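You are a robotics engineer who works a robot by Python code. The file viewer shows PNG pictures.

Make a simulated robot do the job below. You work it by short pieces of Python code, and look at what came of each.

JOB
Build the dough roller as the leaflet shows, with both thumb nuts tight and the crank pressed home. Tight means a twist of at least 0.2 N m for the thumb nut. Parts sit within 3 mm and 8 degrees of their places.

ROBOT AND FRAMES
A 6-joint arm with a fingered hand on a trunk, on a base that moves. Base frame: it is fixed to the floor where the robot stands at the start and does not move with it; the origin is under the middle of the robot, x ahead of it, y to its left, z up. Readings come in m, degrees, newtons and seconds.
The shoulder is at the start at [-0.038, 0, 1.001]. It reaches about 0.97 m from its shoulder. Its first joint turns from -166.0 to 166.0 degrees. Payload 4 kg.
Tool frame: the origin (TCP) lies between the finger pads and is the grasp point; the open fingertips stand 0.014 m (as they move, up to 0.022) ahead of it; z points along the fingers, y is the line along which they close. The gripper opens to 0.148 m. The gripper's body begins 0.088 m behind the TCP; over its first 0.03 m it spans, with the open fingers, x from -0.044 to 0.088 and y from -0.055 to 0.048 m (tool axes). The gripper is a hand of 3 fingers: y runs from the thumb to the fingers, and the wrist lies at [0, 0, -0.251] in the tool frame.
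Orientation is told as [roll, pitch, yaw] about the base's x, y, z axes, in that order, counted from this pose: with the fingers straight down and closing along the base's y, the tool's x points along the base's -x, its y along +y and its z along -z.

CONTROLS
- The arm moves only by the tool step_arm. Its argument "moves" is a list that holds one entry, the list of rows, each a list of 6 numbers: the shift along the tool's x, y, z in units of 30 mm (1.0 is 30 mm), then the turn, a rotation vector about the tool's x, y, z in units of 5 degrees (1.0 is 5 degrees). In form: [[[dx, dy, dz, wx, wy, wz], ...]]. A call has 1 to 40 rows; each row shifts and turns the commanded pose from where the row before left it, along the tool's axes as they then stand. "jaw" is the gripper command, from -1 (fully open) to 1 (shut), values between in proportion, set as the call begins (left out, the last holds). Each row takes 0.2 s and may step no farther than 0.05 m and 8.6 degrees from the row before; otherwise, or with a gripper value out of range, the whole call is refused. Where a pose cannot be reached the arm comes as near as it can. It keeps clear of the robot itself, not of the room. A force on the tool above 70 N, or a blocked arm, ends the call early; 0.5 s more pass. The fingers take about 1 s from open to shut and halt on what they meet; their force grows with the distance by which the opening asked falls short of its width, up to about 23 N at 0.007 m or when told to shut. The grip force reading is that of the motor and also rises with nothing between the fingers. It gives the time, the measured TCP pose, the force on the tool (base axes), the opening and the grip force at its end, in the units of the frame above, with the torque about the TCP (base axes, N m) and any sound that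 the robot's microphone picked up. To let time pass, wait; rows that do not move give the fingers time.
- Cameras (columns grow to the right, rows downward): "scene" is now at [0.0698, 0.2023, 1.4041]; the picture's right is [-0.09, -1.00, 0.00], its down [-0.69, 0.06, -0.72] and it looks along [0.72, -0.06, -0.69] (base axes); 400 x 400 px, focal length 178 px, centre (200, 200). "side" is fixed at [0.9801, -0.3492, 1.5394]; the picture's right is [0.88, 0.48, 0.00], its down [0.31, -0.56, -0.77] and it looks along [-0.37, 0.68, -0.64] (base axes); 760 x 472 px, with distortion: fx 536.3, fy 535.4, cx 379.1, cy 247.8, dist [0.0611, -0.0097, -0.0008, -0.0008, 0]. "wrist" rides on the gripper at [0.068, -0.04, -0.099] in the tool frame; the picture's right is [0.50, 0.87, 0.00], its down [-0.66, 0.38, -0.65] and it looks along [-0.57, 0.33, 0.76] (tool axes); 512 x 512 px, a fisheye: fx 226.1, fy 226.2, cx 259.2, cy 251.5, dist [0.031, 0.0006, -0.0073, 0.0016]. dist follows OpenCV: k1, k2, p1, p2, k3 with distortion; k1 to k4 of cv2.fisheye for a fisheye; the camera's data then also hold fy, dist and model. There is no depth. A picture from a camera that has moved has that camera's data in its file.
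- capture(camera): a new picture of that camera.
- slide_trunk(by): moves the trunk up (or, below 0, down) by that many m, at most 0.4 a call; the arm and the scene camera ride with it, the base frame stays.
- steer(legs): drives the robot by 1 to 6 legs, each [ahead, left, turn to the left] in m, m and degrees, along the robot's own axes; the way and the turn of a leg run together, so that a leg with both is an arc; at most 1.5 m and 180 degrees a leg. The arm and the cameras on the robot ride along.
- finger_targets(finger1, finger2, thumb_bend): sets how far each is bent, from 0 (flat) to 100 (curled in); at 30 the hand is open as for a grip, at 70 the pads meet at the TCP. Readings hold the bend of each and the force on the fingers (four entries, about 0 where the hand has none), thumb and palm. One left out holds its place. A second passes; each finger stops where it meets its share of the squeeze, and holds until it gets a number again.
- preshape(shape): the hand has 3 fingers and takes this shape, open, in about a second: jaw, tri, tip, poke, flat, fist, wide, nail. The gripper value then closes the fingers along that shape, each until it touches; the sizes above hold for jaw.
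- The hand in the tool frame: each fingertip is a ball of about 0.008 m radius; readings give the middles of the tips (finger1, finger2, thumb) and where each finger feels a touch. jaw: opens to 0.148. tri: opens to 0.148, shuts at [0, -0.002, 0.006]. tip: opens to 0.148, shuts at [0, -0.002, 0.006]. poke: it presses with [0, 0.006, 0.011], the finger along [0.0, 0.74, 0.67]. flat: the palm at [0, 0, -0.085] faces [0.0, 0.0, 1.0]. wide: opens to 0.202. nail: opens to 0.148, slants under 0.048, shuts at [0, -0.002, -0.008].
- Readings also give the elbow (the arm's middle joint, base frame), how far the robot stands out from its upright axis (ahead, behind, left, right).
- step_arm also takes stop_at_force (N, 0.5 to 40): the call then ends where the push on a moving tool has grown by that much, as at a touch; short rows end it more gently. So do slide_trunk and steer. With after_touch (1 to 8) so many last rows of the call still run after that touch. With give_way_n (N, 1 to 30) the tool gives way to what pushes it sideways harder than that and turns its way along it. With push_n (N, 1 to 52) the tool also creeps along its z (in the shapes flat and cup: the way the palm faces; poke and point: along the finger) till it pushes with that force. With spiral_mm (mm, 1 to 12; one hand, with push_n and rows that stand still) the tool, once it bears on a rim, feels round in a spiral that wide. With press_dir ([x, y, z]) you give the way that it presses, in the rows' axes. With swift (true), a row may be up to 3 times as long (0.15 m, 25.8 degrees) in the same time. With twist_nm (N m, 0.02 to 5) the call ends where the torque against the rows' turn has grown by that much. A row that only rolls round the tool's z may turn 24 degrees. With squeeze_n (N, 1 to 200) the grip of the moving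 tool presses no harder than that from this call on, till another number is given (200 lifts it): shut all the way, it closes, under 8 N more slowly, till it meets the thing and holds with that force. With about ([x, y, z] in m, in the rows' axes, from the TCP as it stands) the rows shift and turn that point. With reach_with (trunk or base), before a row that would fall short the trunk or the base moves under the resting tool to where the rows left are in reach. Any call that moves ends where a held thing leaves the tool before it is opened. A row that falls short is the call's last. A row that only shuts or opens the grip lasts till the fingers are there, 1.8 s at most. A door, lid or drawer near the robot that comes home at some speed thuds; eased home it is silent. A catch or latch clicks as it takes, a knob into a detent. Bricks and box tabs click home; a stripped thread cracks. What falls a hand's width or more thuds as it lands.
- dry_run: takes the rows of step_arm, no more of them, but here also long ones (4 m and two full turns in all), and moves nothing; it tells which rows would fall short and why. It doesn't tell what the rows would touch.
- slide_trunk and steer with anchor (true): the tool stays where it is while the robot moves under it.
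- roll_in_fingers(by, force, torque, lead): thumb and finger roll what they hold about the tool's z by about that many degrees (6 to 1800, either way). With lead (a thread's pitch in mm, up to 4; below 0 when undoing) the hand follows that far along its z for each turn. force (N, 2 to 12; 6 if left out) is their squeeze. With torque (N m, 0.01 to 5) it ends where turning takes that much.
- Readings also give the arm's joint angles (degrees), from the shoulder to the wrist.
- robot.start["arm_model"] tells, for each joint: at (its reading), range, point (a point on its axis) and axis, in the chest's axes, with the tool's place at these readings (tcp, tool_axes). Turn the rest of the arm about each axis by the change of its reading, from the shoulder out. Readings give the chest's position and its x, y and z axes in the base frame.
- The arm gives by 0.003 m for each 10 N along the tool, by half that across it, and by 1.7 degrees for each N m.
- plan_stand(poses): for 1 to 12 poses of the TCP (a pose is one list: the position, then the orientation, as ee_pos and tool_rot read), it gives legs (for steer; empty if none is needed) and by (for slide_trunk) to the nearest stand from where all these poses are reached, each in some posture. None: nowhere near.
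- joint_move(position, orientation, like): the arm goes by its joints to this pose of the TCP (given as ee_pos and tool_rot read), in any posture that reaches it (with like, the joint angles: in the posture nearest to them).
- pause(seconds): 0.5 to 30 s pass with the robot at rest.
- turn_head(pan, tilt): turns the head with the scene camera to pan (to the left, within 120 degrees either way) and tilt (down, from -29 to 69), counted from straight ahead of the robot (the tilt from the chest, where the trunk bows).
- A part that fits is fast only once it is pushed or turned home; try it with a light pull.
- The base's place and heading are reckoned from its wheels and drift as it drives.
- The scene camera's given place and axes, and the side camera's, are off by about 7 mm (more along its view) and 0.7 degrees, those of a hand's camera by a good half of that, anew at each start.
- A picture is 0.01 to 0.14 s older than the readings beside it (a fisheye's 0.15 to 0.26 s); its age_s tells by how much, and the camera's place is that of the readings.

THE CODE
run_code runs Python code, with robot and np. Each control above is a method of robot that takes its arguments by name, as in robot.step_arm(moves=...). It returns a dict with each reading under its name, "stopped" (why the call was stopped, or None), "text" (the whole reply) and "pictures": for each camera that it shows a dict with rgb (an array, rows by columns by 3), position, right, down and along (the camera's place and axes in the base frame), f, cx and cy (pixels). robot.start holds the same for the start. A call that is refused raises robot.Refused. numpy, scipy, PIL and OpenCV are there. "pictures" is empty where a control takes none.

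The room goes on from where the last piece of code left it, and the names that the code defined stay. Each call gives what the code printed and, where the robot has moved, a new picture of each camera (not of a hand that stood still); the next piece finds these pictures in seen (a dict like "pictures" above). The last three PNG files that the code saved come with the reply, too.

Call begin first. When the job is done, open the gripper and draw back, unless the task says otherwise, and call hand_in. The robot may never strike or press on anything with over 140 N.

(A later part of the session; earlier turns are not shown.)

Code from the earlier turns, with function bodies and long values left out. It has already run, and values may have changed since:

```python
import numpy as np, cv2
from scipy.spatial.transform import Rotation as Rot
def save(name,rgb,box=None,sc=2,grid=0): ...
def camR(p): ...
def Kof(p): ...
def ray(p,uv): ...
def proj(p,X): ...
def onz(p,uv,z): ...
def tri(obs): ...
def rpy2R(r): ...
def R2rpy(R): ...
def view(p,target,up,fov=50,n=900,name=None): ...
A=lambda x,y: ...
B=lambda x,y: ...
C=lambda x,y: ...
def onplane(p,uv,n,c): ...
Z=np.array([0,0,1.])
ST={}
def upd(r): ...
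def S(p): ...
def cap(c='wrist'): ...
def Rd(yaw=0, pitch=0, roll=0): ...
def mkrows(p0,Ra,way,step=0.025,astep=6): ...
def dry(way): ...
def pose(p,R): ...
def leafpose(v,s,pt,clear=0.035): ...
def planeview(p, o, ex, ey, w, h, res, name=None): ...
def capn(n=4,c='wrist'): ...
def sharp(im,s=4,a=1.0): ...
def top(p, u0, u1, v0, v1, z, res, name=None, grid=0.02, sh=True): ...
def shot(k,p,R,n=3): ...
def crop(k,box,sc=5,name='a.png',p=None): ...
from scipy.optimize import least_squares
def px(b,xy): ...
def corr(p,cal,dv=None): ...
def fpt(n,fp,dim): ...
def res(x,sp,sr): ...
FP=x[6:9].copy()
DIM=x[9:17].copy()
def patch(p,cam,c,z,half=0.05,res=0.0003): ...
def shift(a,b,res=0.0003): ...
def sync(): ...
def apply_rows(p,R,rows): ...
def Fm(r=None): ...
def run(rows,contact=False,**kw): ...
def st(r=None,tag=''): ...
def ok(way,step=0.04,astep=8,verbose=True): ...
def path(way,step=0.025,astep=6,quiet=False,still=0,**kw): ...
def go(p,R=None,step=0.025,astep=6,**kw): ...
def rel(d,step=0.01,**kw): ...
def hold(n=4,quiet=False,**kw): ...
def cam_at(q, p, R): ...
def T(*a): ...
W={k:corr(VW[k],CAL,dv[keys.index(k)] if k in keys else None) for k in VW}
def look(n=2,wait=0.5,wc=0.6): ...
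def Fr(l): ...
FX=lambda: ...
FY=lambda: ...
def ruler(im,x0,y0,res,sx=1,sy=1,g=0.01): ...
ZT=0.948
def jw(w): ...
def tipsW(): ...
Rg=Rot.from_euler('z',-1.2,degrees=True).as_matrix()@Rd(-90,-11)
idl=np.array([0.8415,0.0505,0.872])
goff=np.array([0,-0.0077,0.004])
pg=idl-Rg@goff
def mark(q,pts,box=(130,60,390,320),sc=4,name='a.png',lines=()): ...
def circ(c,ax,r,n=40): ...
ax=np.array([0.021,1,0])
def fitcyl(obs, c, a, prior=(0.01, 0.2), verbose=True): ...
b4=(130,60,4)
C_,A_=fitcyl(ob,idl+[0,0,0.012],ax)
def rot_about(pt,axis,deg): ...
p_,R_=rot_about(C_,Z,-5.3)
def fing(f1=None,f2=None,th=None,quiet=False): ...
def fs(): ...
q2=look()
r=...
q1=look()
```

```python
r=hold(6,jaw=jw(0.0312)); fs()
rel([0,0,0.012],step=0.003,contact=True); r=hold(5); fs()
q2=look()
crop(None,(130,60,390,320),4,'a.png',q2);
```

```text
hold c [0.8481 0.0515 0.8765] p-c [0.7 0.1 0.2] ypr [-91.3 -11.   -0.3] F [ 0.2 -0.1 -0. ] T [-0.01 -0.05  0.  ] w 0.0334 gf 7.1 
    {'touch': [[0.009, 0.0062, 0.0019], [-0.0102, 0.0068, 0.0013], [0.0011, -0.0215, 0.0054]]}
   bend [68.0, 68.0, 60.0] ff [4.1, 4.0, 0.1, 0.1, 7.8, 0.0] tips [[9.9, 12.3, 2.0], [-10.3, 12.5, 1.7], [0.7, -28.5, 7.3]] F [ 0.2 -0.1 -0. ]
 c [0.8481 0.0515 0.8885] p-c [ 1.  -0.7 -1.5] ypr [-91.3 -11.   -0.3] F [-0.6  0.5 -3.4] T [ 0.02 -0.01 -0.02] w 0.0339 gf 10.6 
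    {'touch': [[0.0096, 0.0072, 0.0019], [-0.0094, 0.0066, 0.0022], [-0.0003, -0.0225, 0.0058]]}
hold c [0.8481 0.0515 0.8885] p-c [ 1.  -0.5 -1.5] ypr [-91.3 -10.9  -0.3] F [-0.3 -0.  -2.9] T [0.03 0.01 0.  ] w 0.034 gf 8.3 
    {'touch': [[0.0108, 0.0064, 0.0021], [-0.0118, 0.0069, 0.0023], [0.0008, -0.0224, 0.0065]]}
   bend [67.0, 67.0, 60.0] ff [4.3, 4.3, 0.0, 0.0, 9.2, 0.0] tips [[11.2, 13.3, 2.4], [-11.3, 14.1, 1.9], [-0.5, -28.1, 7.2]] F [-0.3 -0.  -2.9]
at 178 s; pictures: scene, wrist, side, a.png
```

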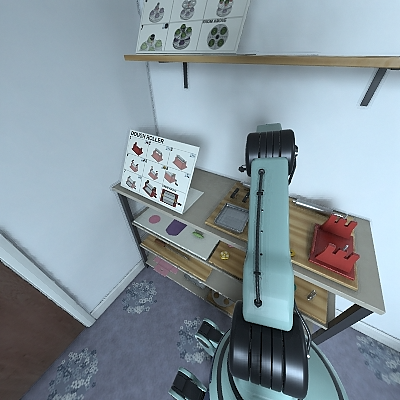

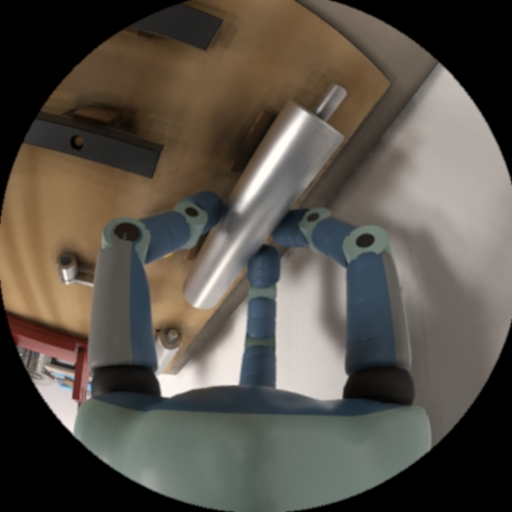

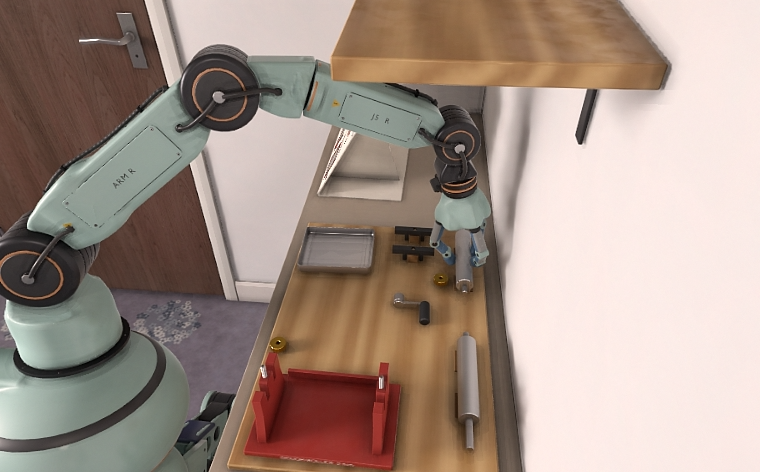

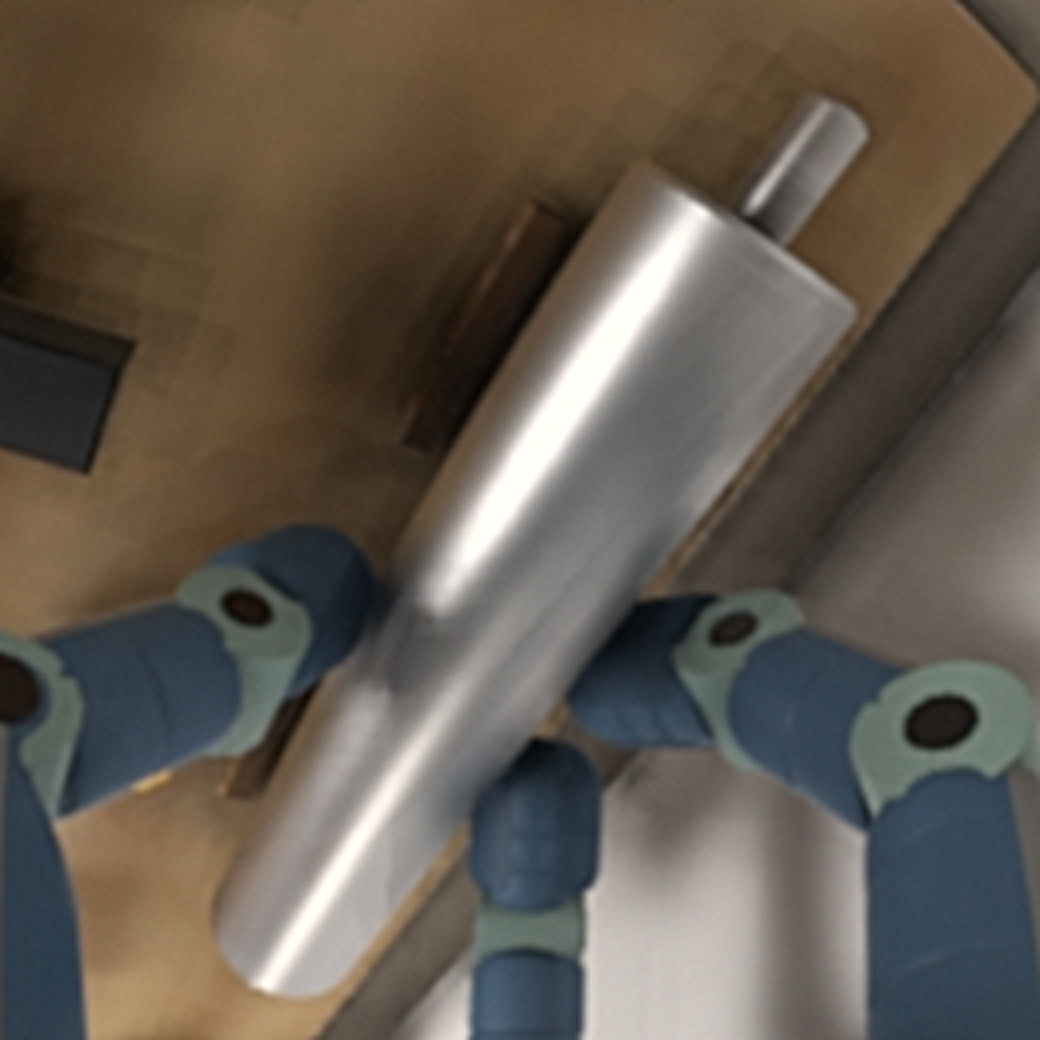

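```python
path([(ST['cp']+[-0.005,0,0.03],None),([0.78,0.0,0.945],None),([0.68,-0.08,0.945],Rd(-91,0))],step=0.012,astep=3); fs()
path([([0.66,-0.10,0.945],Rd(-2.1,0))],step=0.012,astep=4); fs()
q2=look()
crop(None,(130,60,390,320),4,'a.png',q2);
```

```text
c [ 0.6801 -0.08    0.9451] p-c [0.4 0.1 0.4] ypr [-91.1  -0.2  -0.1] F [ 0.4  0.8 -3.5] T [-0.01 -0.02 -0.02] w 0.034 gf 8.6 
    {'touch': [[0.0118, 0.0073, 0.0025], [-0.0112, 0.0076, 0.0034], [-0.0001, -0.0217, 0.0064]]}
   bend [67.0, 67.0, 60.0] ff [4.5, 4.2, 0.0, 0.1, 9.1, 0.0] tips [[11.6, 12.3, 2.5], [-11.3, 14.1, 1.9], [-0.5, -28.1, 7.2]] F [ 0.4  0.8 -3.5]
 c [ 0.6601 -0.1     0.9448] p-c [ 0.4  0.1 -0.8] ypr [-2.2 -0.1  0.1] F [-0.2 -0.  -2.6] T [ 0.06 -0.04 -0.01] w 0.034 gf 8.5 
    {'touch': [[0.0122, 0.0077, 0.0028], [-0.0117, 0.0073, 0.0046], [0.0001, -0.0219, 0.0057]]}
   bend [67.0, 67.0, 60.0] ff [4.4, 4.2, 0.0, 0.0, 8.9, 0.1] tips [[11.6, 12.3, 2.5], [-11.3, 14.1, 1.9], [-0.5, -28.1, 7.2]] F [-0.2 -0.  -2.6]
at 188 s; pictures: scene, wrist, side, a.png
```

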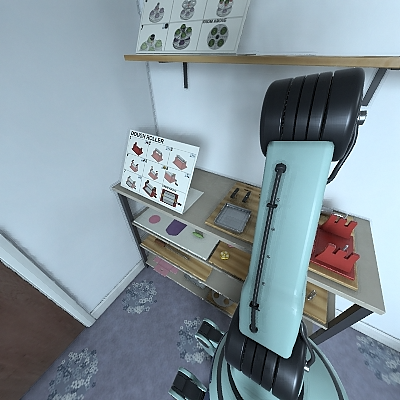

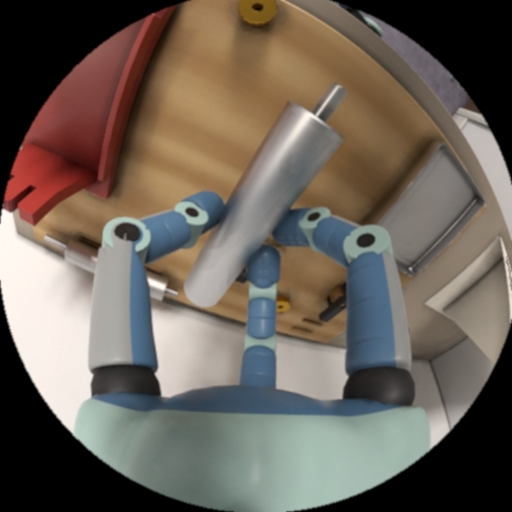

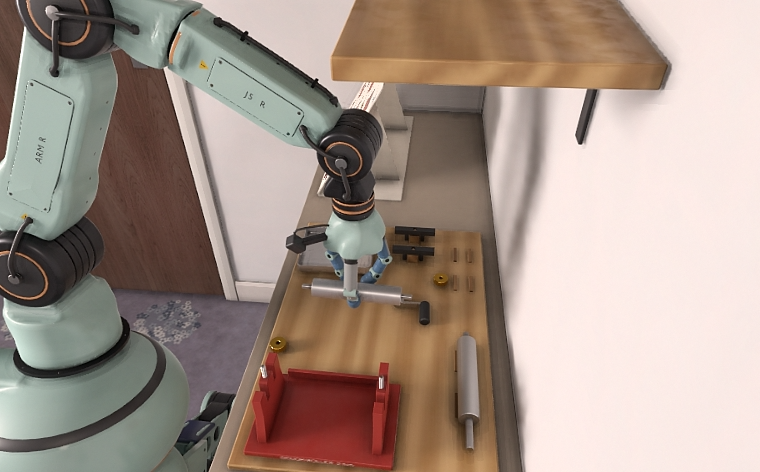

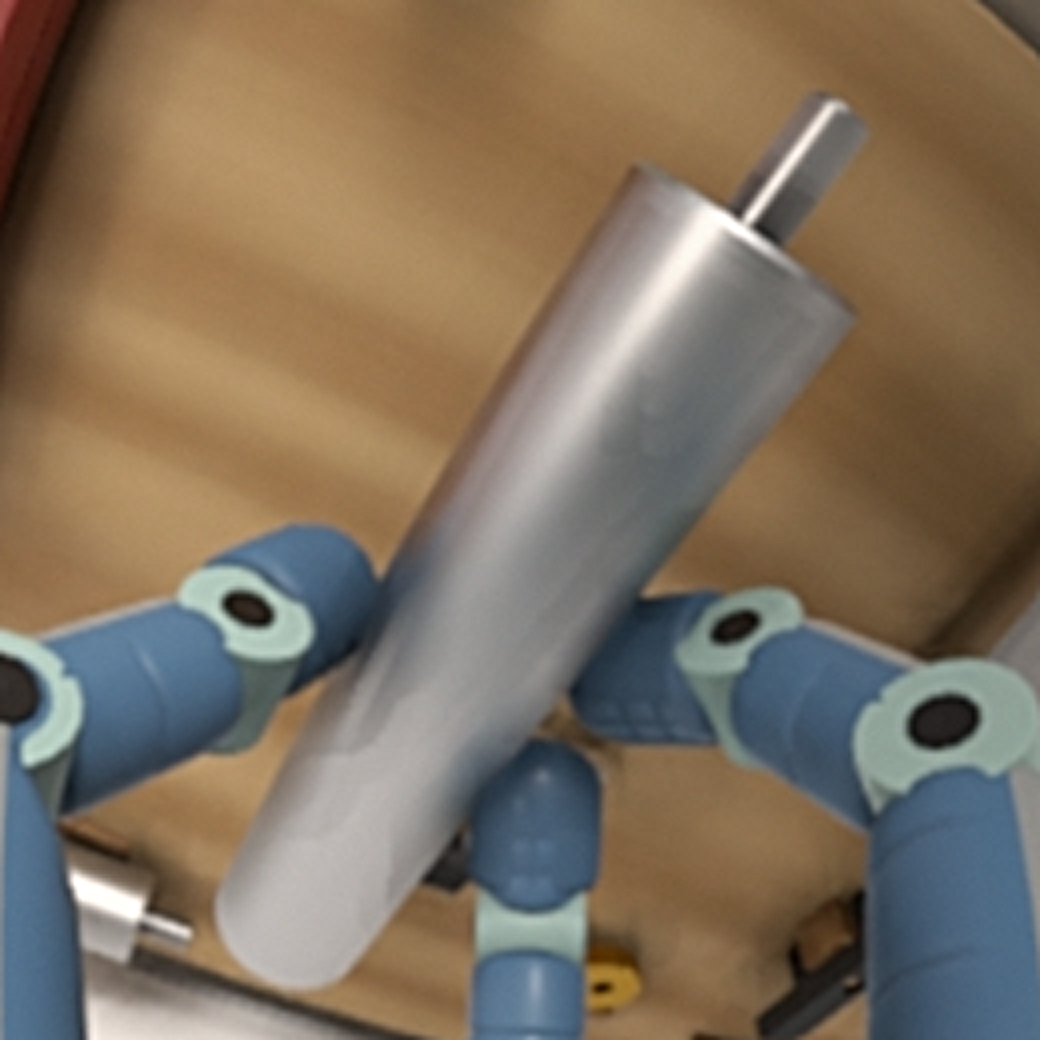

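```python
ob=[(q2,'sil',px(b4,t),0.015,0) for t in [(631,170),(535,305),(410,530),(300,737),(222,890),(857,318),(720,492),(655,578),(440,848),(360,957)]]
ob+=[(q2,'pt',px(b4,(838,112)),0,0.088),(q2,'rim',px(b4,(297,988)),0.015,-0.07),(q2,'rim',px(b4,(635,166)),0.015,0.07),(q2,'rim',px(b4,(857,312)),0.015,0.07)]
C_,A_=fitcyl(ob,ST['cp']+ST['cR']@goff,ST['cR'][:,0])
print(ST['cR'].T@(C_-q2['tcp']),ST['cR'].T@A_)
sq=capn(4,'side')
crop(None,(220,270,500,472),5,'a.png',sq);
```

```text
C [ 0.6612 -0.1072  0.9388] A [-0.9989  0.0301  0.0373] res [-1.   2.3 -0.3 -1.1 -0.4  0.5  0.   0.6 -2.  -0.3  0.5 -0.9  0.7  0.5  1.8] sd [0.0001 0.0002 0.0004 0.0042 0.0061]
[-0.0012 -0.007   0.0055] [ 0.9993 -0.0068 -0.0376]
at 188 s; pictures: a.png
```

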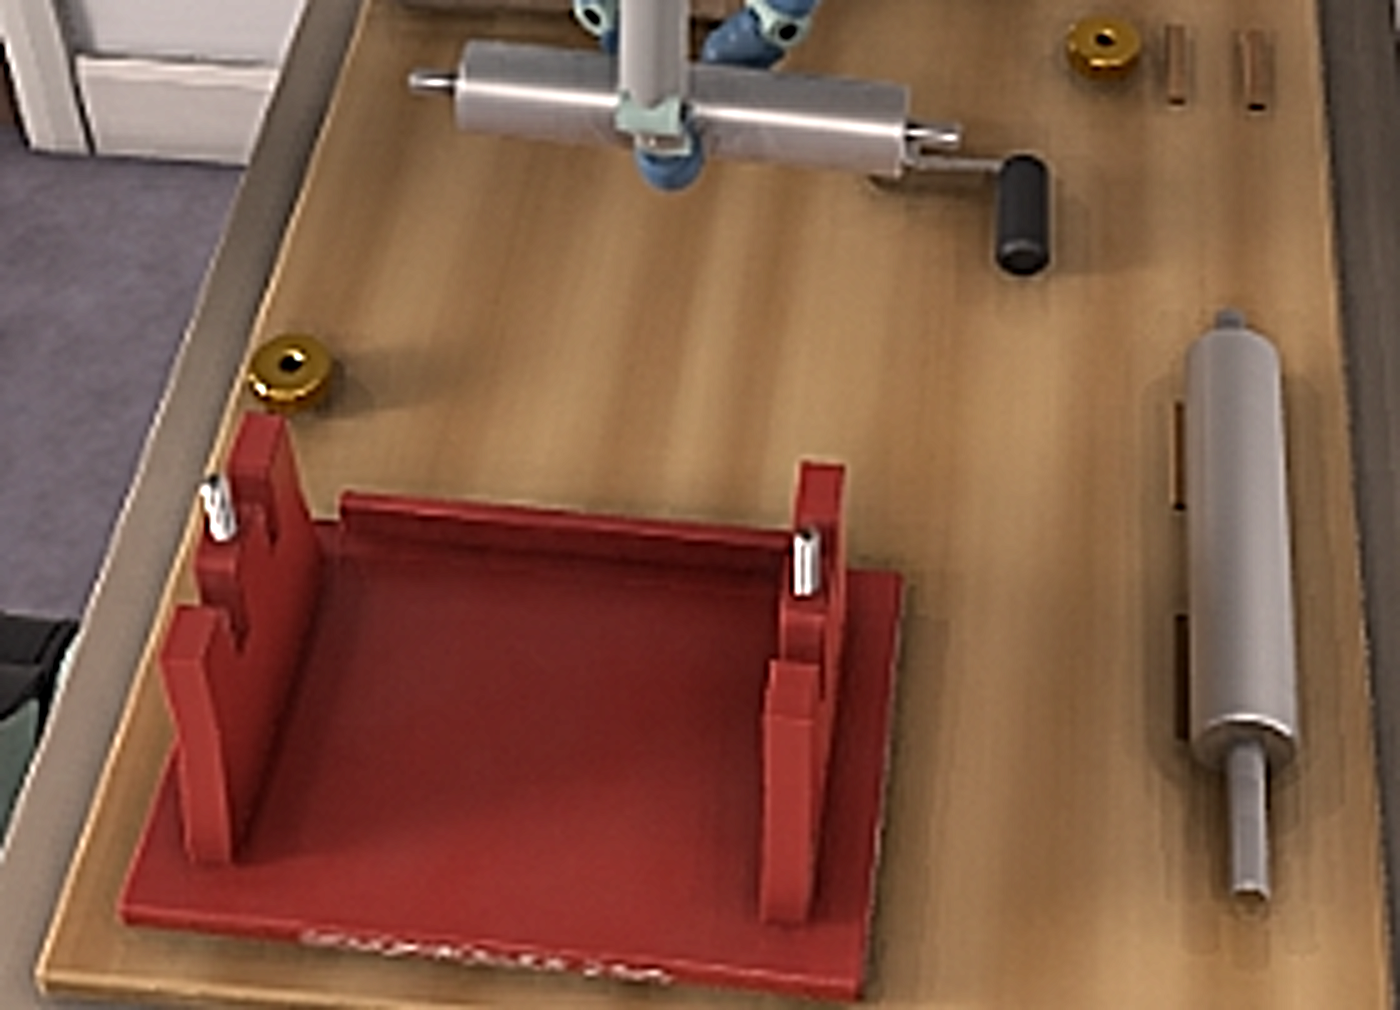

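```python
DIM[[2,6,7]]+=0.0016; NUT1=np.array([0.5384,-0.1628,0.8694]); NUT2=np.array([0.8006,0.0095,0.8698])
bs=(220,270,5)
so=[(fpt(n,FP,DIM),px(bs,t)) for n,t in {'p--':(121,908),'p+-':(862,980),'p++':(903,574),'o-+':(247,412),'i-+':(286,415),'o--':(163,657),'i--':(205,660),'i++':(801,462),'o++':(845,465),'i+-':(765,717),'o+-':(813,721),'s-0':(211,484),'s+0':(806,535)}.items()]
so+=[(NUT1,px(bs,(291,362))),(NUT2,px(bs,(1104,39))),(np.array([0.5148,-0.3609,0.855]),px(bs,(36,972))),(np.array([0.7493,0.1323,0.8834]),np.array(A(752,174))),(np.array([0.7479,0.0722,0.8835]),np.array(A(746,240)))]
def sidecam(x):
    q=dict(sq); q['position']=sq['position']+x[:3]; q['right'],q['down'],q['along']=(Rot.from_rotvec(x[3:]).as_matrix()@camR(sq)).T; return q
f=least_squares(lambda x:np.r_[np.ravel([(proj(sidecam(x),X)-uv)/0.4 for X,uv in so]),x[:3]/0.03,x[3:]/0.03],np.zeros(6),x_scale=1e-3)
SC=sidecam(f.x); print(f.x[:3],np.degrees(f.x[3:]),np.round(f.fun[:-6]*0.4,1).reshape(-1,2).tolist())
def side(n=3):
    q=dict(SC); q['rgb']=capn(n,'side')['rgb']; return q
print(proj(SC,C_+A_*0.088),px(bs,(410,79)),proj(SC,C_-A_*0.088),px(bs,(961,135)))
ob2=ob+[(SC,'pt',px(bs,(412,79)),0,0.088),(SC,'pt',px(bs,(959,135)),0,-0.088)]
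fitcyl(ob2,C_,A_);
```

```text
[-0.0162 -0.0048  0.0018] [-0.3288  0.0756 -0.8713] [[0.0, -0.0], [-0.6, 1.0], [-0.5, -0.2], [-0.1, -0.1], [-0.1, 0.0], [-0.4, -0.1], [-0.3, 0.1], [0.4, -0.2], [-0.4, -0.1], [0.5, -0.4], [-0.3, -0.4], [0.9, -0.3], [0.2, 0.3], [-0.2, 0.3], [-0.0, -0.1], [0.7, 0.2], [0.0, -0.3], [0.1, 0.1]]
[301.8351 285.6075] [301.6 285.4] [411.3881 296.7193] [411.8 296.6]
C [ 0.6612 -0.1072  0.9389] A [-0.9988  0.03    0.0377] res [-1.   2.2 -0.3 -1.1 -0.4  0.5 -0.   0.5 -2.  -0.3  0.5 -0.9  0.6  0.4  1.8 -0.3  0.4 -0.   0.2] sd [0.0001 0.0002 0.0004 0.0039 0.0052]
at 188 s; pictures: none, as the robot has not moved
```

```python
def align(At,Aw,Rnom):
    a=Rnom@At; Aw=np.array(Aw)/np.linalg.norm(Aw); v=np.cross(a/np.linalg.norm(a),Aw); s_=np.linalg.norm(v)
    return (Rot.from_rotvec(v/s_*np.arcsin(s_)).as_matrix() if s_>1e-9 else np.eye(3))@Rnom
Ct=ST['cR'].T@(C_-q2['tcp']); At=ST['cR'].T@A_
Rp=align(At,-FX(),Rd(-2.1))
tp=lambda z:Fr([0,0.0155,z])-Rp@Ct
path([(tp(0.985)+[0,0.1,0],Rp),(tp(0.985),Rp)],step=0.012,astep=3,quiet=True); go(tp(0.958),Rp,step=0.005,stop_at_force=3)
q2=look(); sq2=side()
def framelines():
    L=[]
    for sx in(-1,1):
        for y0,y1 in[(-0.0396,-0.0233),(-0.010,0.010),(0.021,0.0396)]:
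            L.append(Fr([[sx*0.0725,y0,ZT],[sx*0.0835,y0,ZT],[sx*0.0835,y1,ZT],[sx*0.0725,y1,ZT],[sx*0.0725,y0,ZT]]))
    return L
def rollerlines(C_,A_,rp=0.004,t2=-0.088): return [circ(C_+A_*t,A_,r_) for t,r_ in [(0.088,rp),(t2,rp),(0.07,0.015),(-0.07,0.015)]]
Ln_=framelines()+rollerlines(q2['tcp']+q2['Rt']@Ct,q2['Rt']@At)
mark(q2,[],(130,40,390,320),4,'a.png',Ln_); mark(sq2,[],(240,320,420,430),7,'b.png',Ln_)
```

```text
c [ 0.636  -0.2654  0.9633] p-c [ 0.5 -0.9 -0.6] ypr [-2.2 -2.2 -0.2] F [-0.7 -0.1 -3.1] T [ 0.    0.01 -0.02] w 0.034 gf 8.4 
    {'touch': [[0.012, 0.0074, 0.0041], [-0.0102, 0.007, 0.0053], [0.0, -0.0226, 0.0063]]}
at 194 s; pictures: scene, wrist, side, a.png, b.png
```

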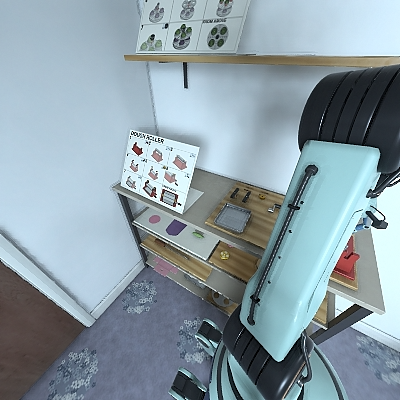

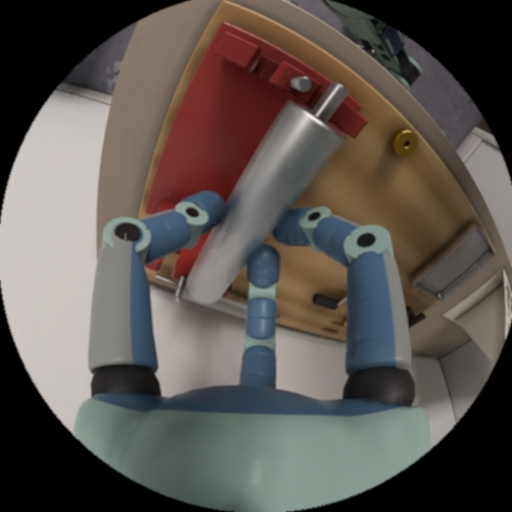

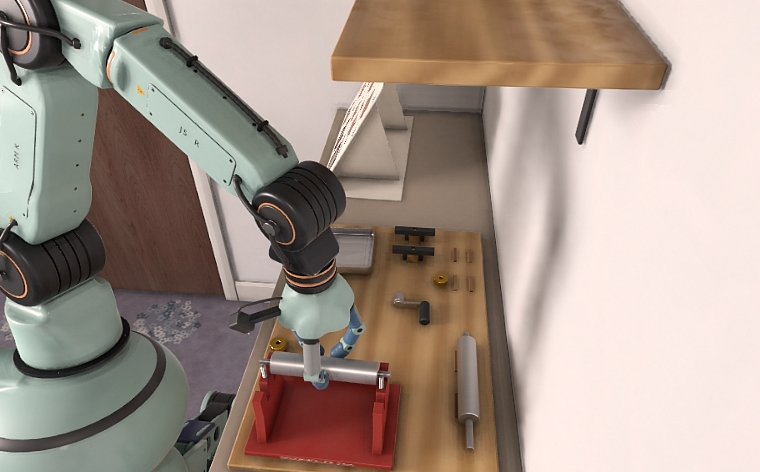

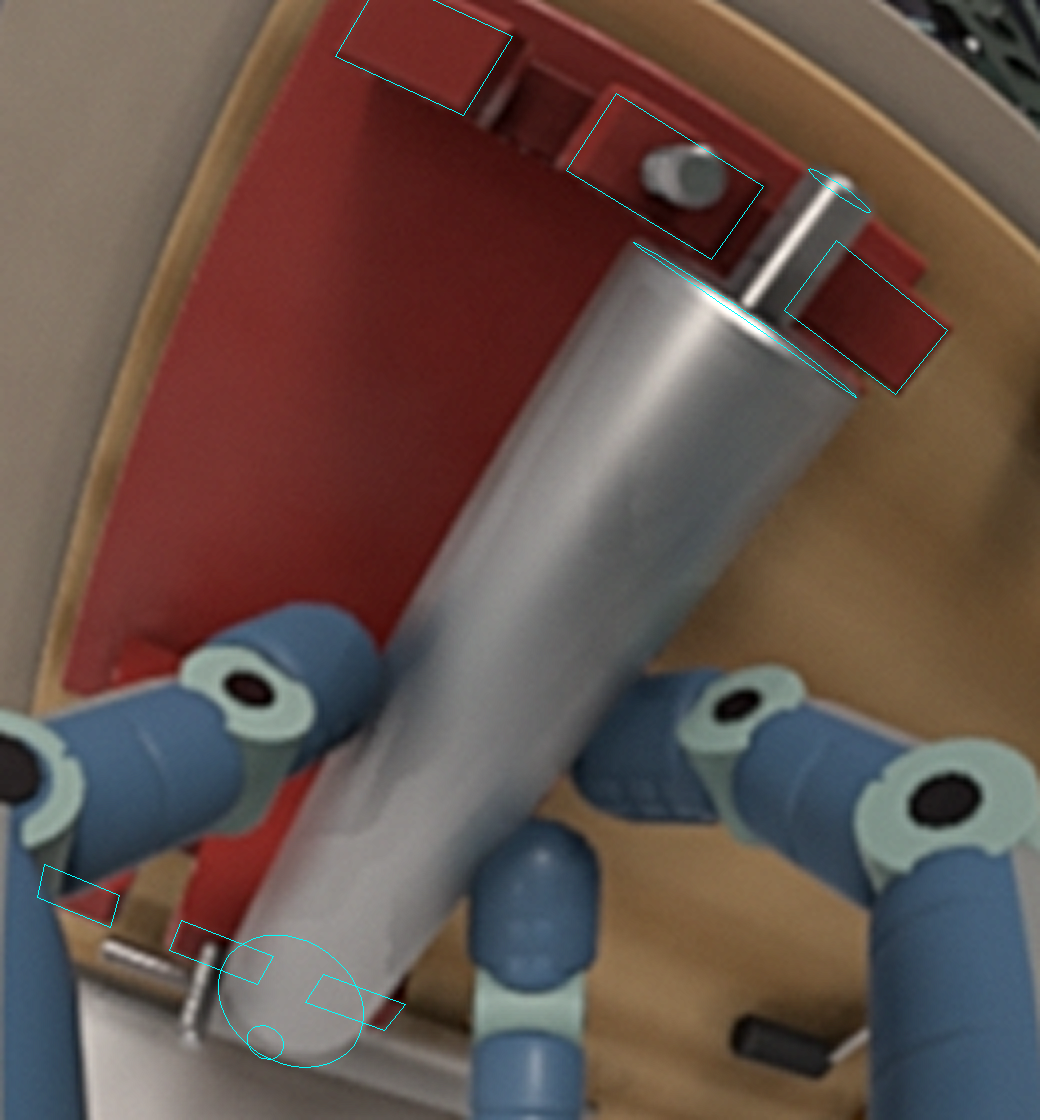

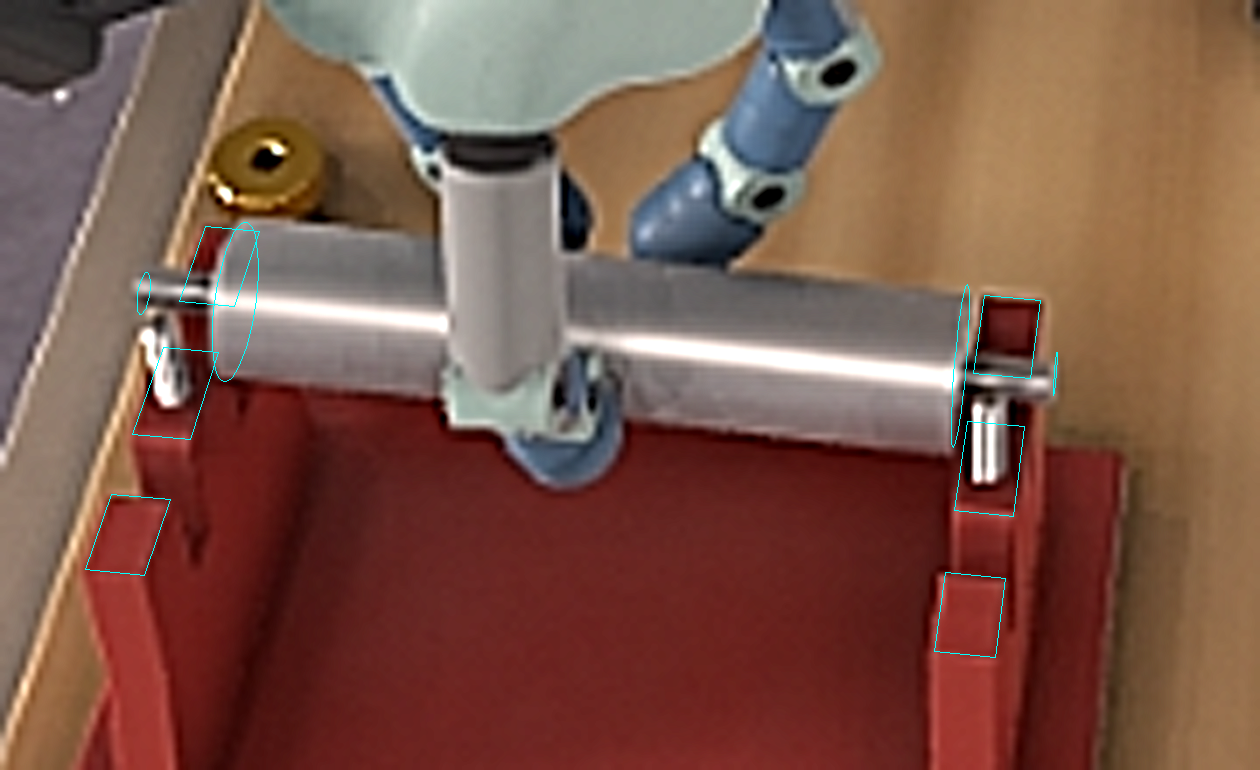

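```python
r=go(tp(0.940)-FX()*0.0003,Rp,step=0.002,stop_at_force=3,contact=True); hold(4)
if not r['stopped']:
    r=go(tp(0.922)-FX()*0.0003,Rp,step=0.0015,stop_at_force=3,contact=True); hold(4)
print('roller z',(ST['p']+ST['R']@Ct)); fs()
q2=look(); sq2=side()
Ln_=framelines()+rollerlines(Fr([0,0.0155,0.926]),-FX())
mark(q2,[],(130,40,390,320),4,'a.png',Ln_); mark(sq2,[],(240,330,420,440),7,'b.png',Ln_)
```

```text
c [ 0.6356 -0.2652  0.9454] p-c [ 2.1 -1.  -1.4] ypr [-2.2 -2.2 -0.2] F [-0.3  0.3 -2.2] T [ 0.06  0.01 -0.03] w 0.034 gf 8.8 
    {'touch': [[0.0122, 0.0072, 0.004], [-0.0128, 0.0069, 0.0068], [-0.0006, -0.0221, 0.0072]]}
hold c [ 0.6356 -0.2652  0.9454] p-c [ 2.1 -1.1 -1.3] ypr [-2.2 -2.2 -0.2] F [ 0.   0.3 -2.8] T [0.02 0.   0.  ] w 0.034 gf 8.9 
    {'touch': [[0.0123, 0.0071, 0.0038], [-0.0121, 0.0068, 0.0071], [-0.0003, -0.0217, 0.0061]]}
 c [ 0.6359 -0.2655  0.9334] p-c [0. 0. 0.] ypr [-2.2 -2.2 -0.3] F [-1.1  0.6 -0.6] T [-0.02 -0.04  0.01] w 0.034 gf 9.0 STOP stopped in row 10: the force on the tool changed by as much as was ask
    {'touch': [[0.0118, 0.0068, 0.0036], [-0.0118, 0.0076, 0.006], [0.0003, -0.0218, 0.007]]}
hold c [ 0.6359 -0.2655  0.9334] p-c [0. 0. 0.] ypr [-2.2 -2.2 -0.3] F [ 0.2 -0.3 -1.8] T [0.01 0.02 0.03] w 0.034 gf 8.4 
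    {'touch': [[0.0126, 0.0079, 0.0038], [-0.012, 0.0076, 0.006], [0.0005, -0.0217, 0.0069]]}
roller z [ 0.637  -0.2725  0.928 ]
   bend [67.0, 67.0, 60.0] ff [4.0, 4.1, 0.1, 0.0, 8.3, 0.0] tips [[11.6, 12.3, 2.5], [-12.0, 11.8, 1.9], [0.3, -26.6, 6.3]] F [ 0.2 -0.3 -1.8]
at 201 s; pictures: scene, wrist, side, a.png, b.png
```

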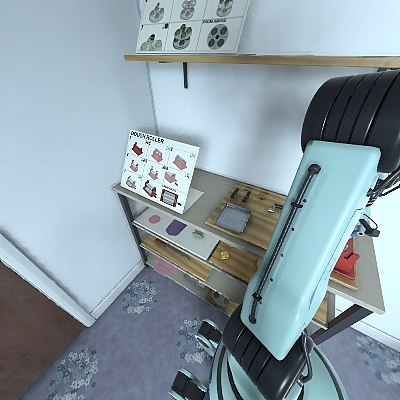

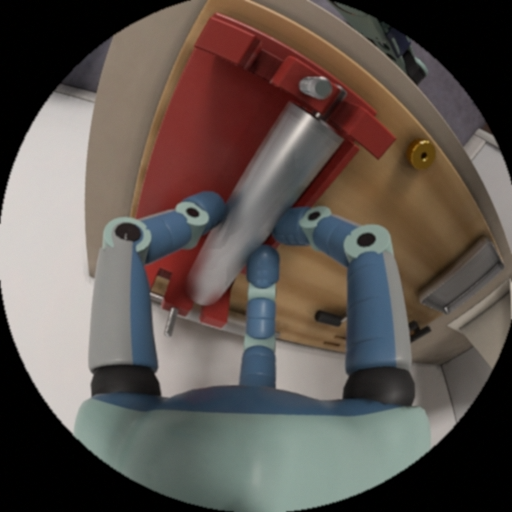

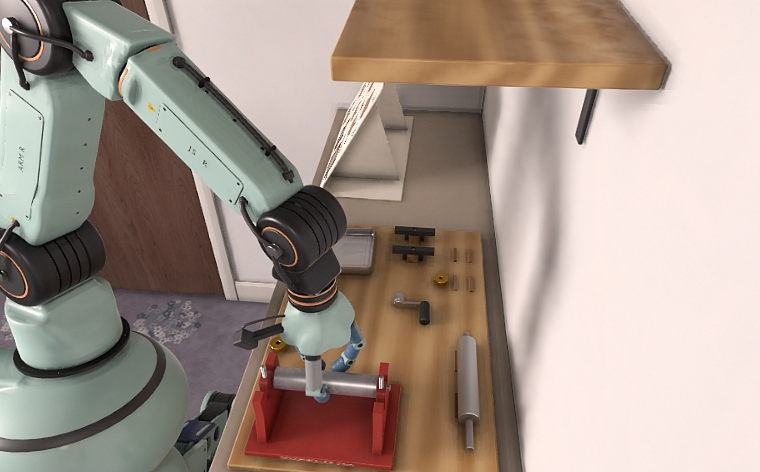

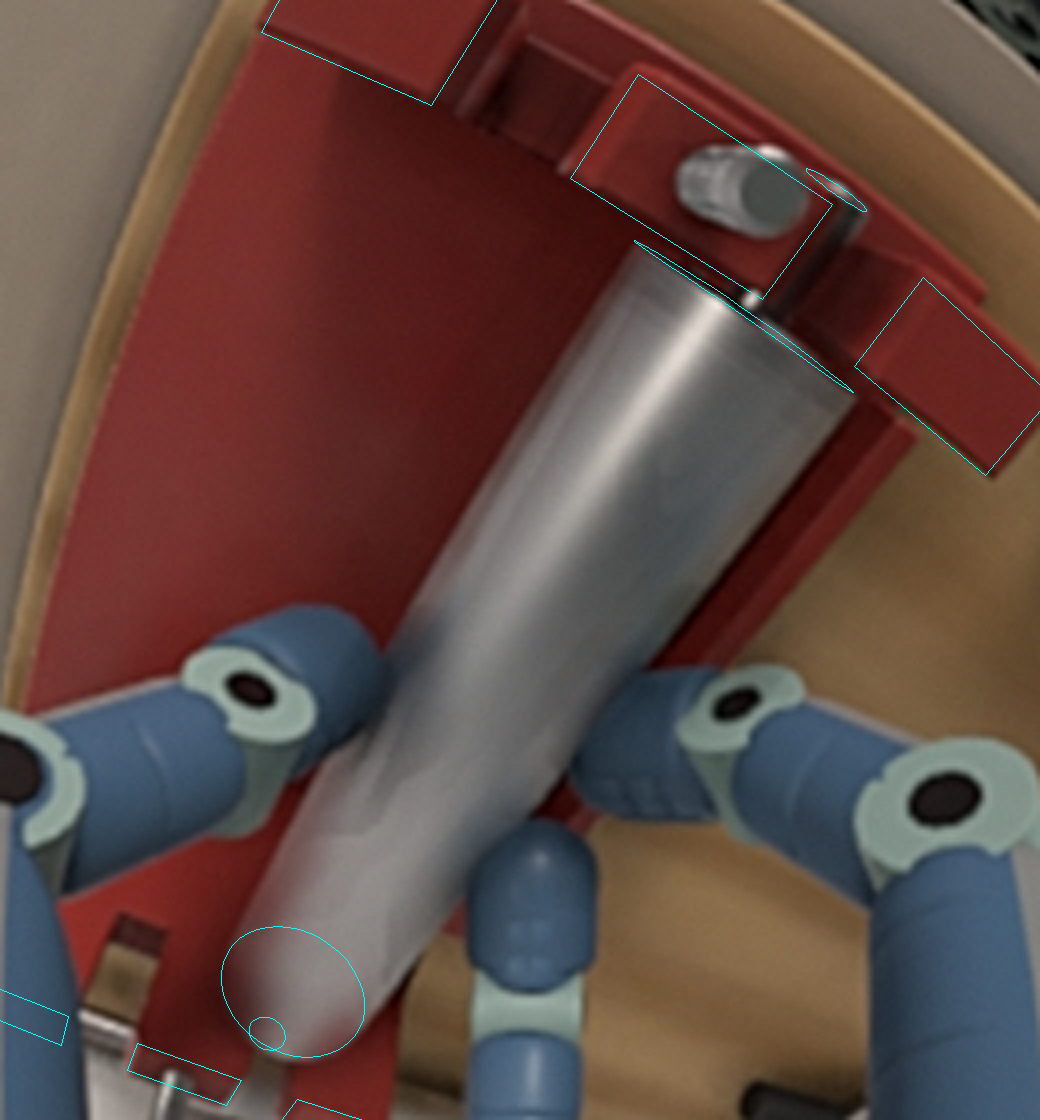

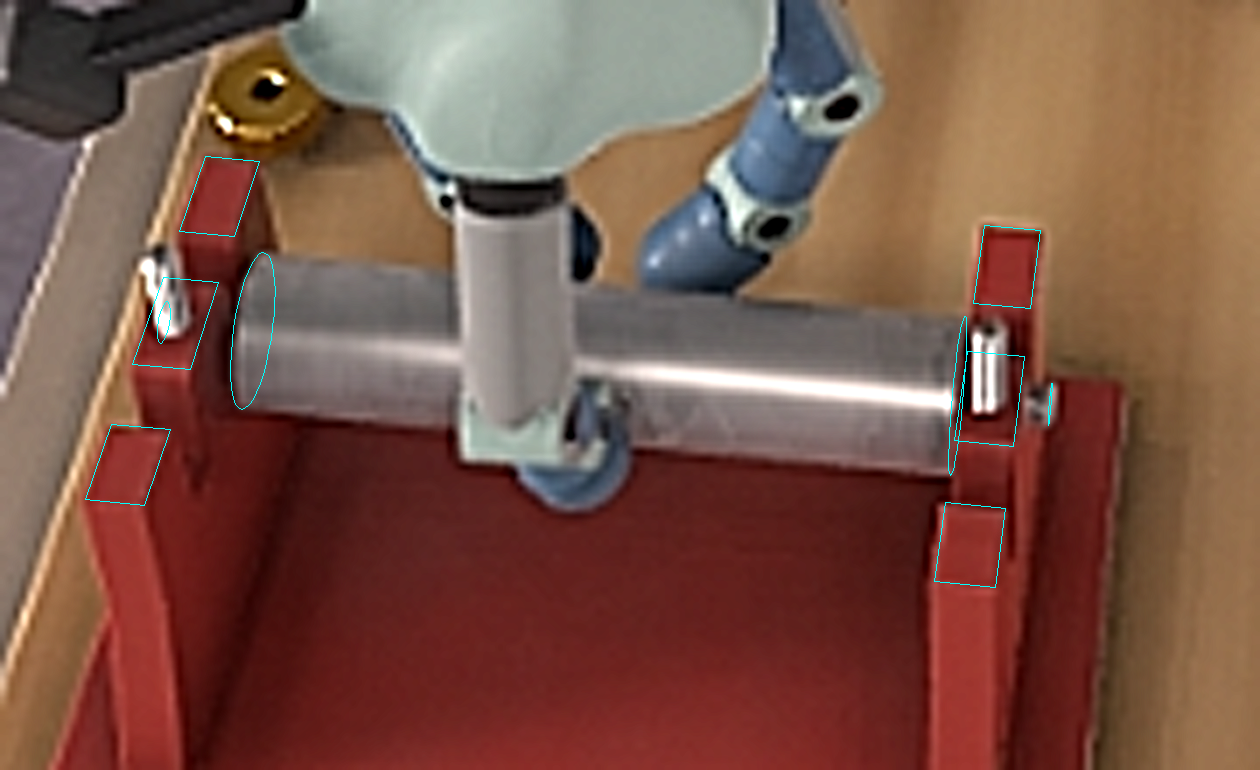

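```python
rel([0,0,-0.0015],contact=True); hold(4)
hold(7,jaw=jw(0.066)); rel([0,0,0.08],step=0.012)
sq2=side(); mark(sq2,[],(240,330,420,440),6,'c.png',Ln_)
path([([0.72,-0.22,1.0],Rd(-45,0)),([0.80,-0.30,0.96],Rd(-75,-10))])
q=look(); W['K']=q
crop(None,(130,40,390,320),4,'a.png',q);
top(q,0.79,0.90,-0.35,-0.10,0.872,0.00018,'b.png',0.01);
```

```text
c [ 0.6359 -0.2655  0.9319] p-c [ 0.1 -0.   1.4] ypr [-2.2 -2.2 -0.3] F [-0.6  0.5 -0.5] T [ 0.01 -0.02  0.02] w 0.034 gf 8.6 
    {'touch': [[0.0121, 0.0069, 0.0035], [-0.012, 0.0072, 0.0063], [-0.0001, -0.0229, 0.0066]]}
hold c [ 0.6359 -0.2655  0.9319] p-c [0.  0.  1.4] ypr [-2.2 -2.2 -0.3] F [-0.2  0.  -0.8] T [ 0.01 -0.03 -0.04] w 0.034 gf 8.8 
    {'touch': [[0.0117, 0.0075, 0.0038], [-0.0118, 0.0065, 0.0057], [0.0006, -0.0223, 0.007]]}
hold c [ 0.6359 -0.2655  0.9319] p-c [ 1.1 -0.9 -1.5] ypr [-2.2 -2.2 -0.3] F [0.2 0.1 0. ] T [-0.01 -0.02  0.04] w 0.0667 gf 0.1 
 c [ 0.6354 -0.2655  1.0118] p-c [-0.5 -0.1 -0.1] ypr [-2.2 -2.3 -0.3] F [-0.4 -0.7  0.3] T [ 0.03 -0.03  0.02] w 0.0667 gf 0.2 
 c [ 0.8005 -0.3006  0.9596] p-c [ 1.  -1.1 -0.9] ypr [-75.3  -9.7   0.3] F [ 1.  -0.9 -1. ] T [ 0.03 -0.01 -0.01] w 0.0667 gf 0.0
at 210 s; pictures: scene, wrist, side, c.png, a.png, b.png
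```

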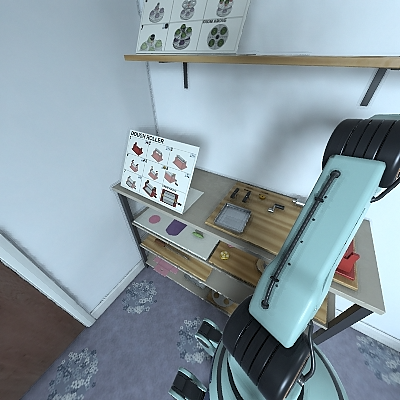

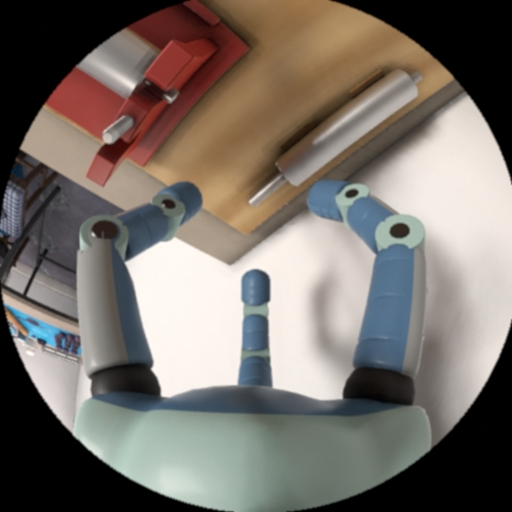

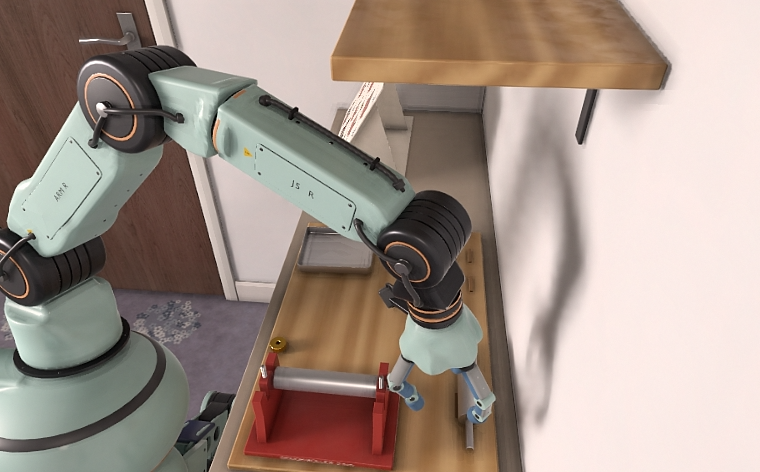

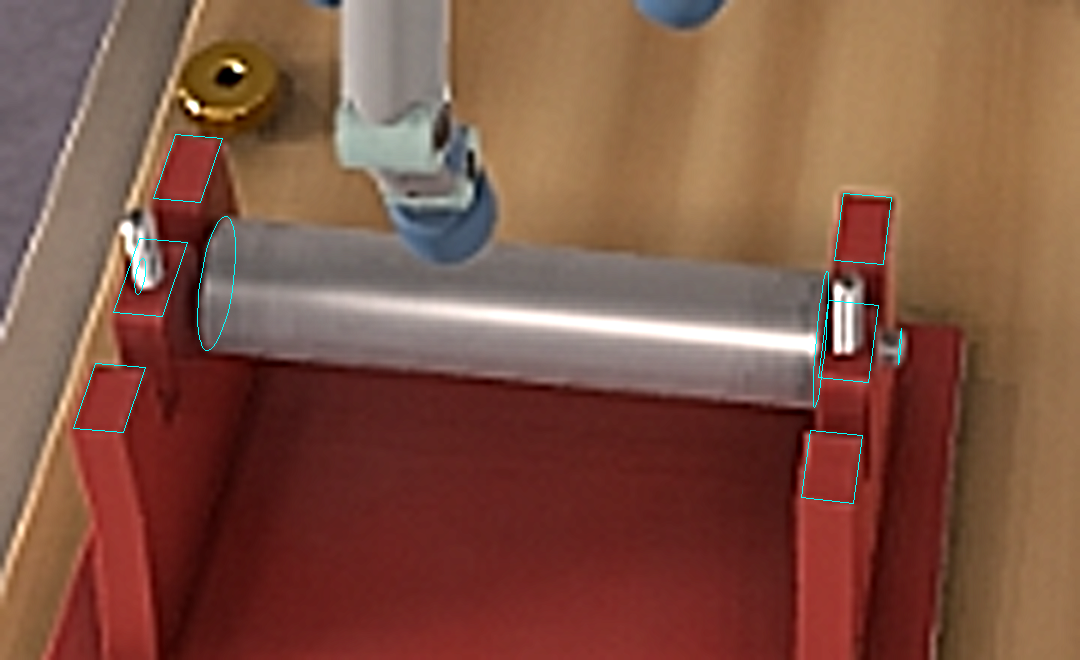

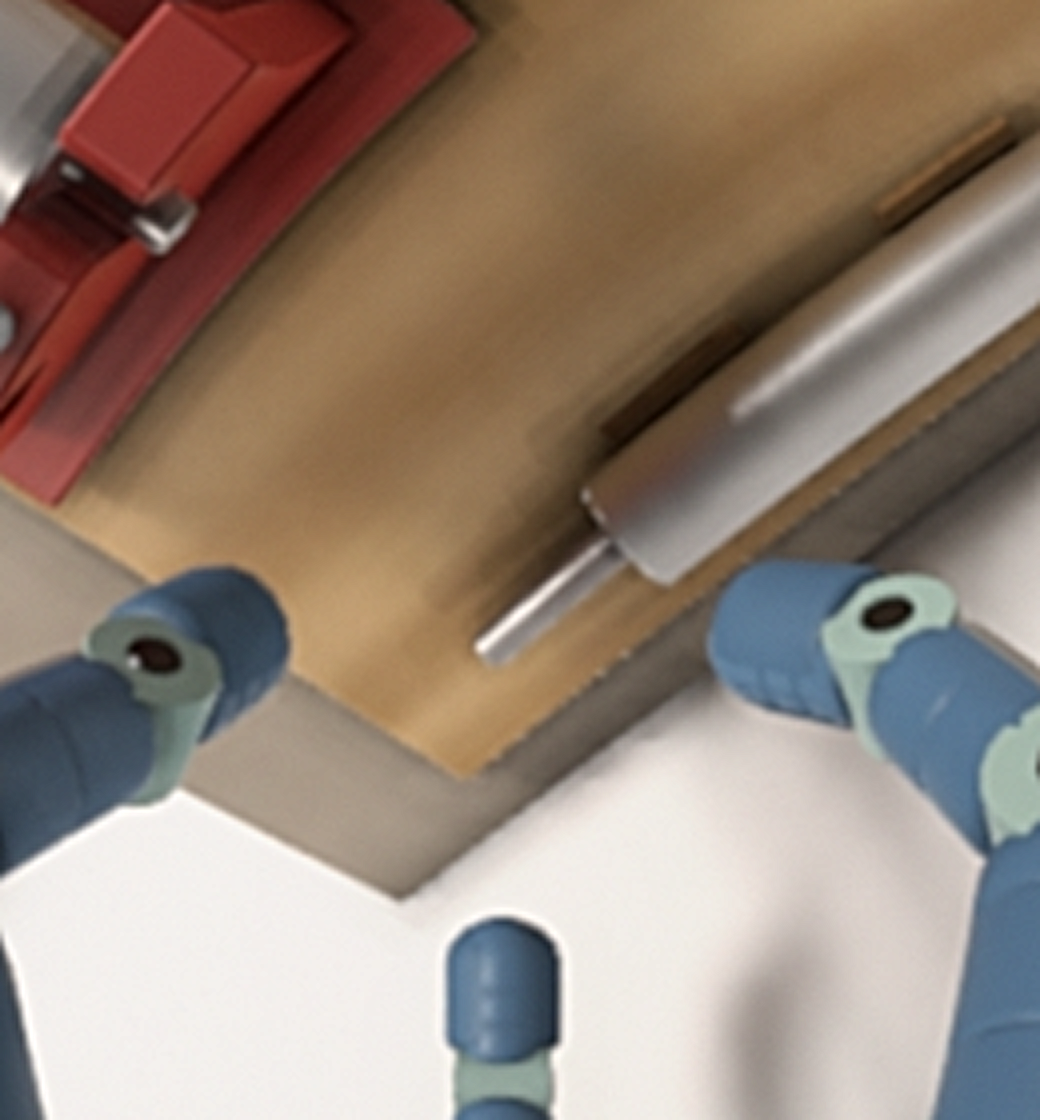

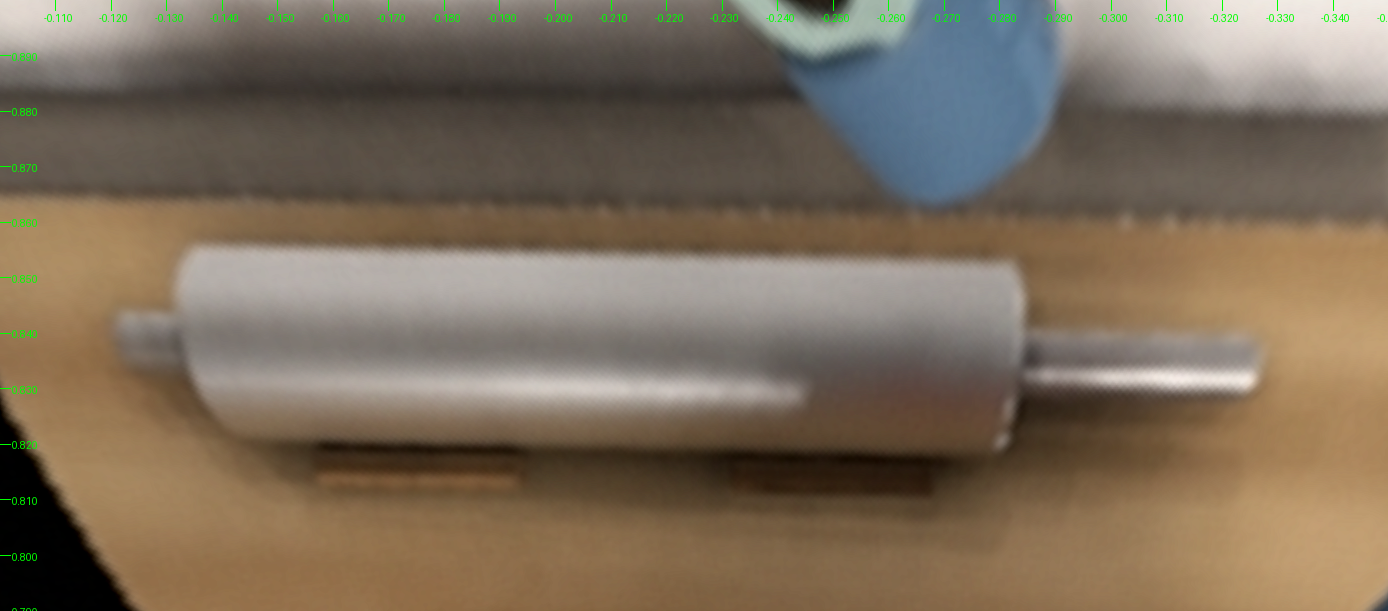

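```python
drv=np.array([0.8370,-0.209,0.871]); axd=np.array([0.020,1,0]); axd/=np.linalg.norm(axd)
Rg=Rot.from_euler('z',-1.2,degrees=True).as_matrix()@Rd(-90,-11)
pg=np.array([drv[0]+0.0069,drv[1]-0.0025,0.8765])
path([([0.825,-0.24,0.975],Rg),(pg-Rg[:,2]*0.045,Rg)],step=0.015)
q=look(); W['L']=q
mark(q,list(tipsW()),(130,60,390,320),4,lines=rollerlines(drv,axd,0.005,-0.1165))
```

```text
c [ 0.8355 -0.2111  0.9205] p-c [ 0.6  0.6 -0.5] ypr [-91.2 -11.   -0. ] F [-0.9  0.5  0.1] T [-0.04 -0.01  0.  ] w 0.0667 gf 0.1
at 212 s; pictures: scene, wrist, side, a.png
```

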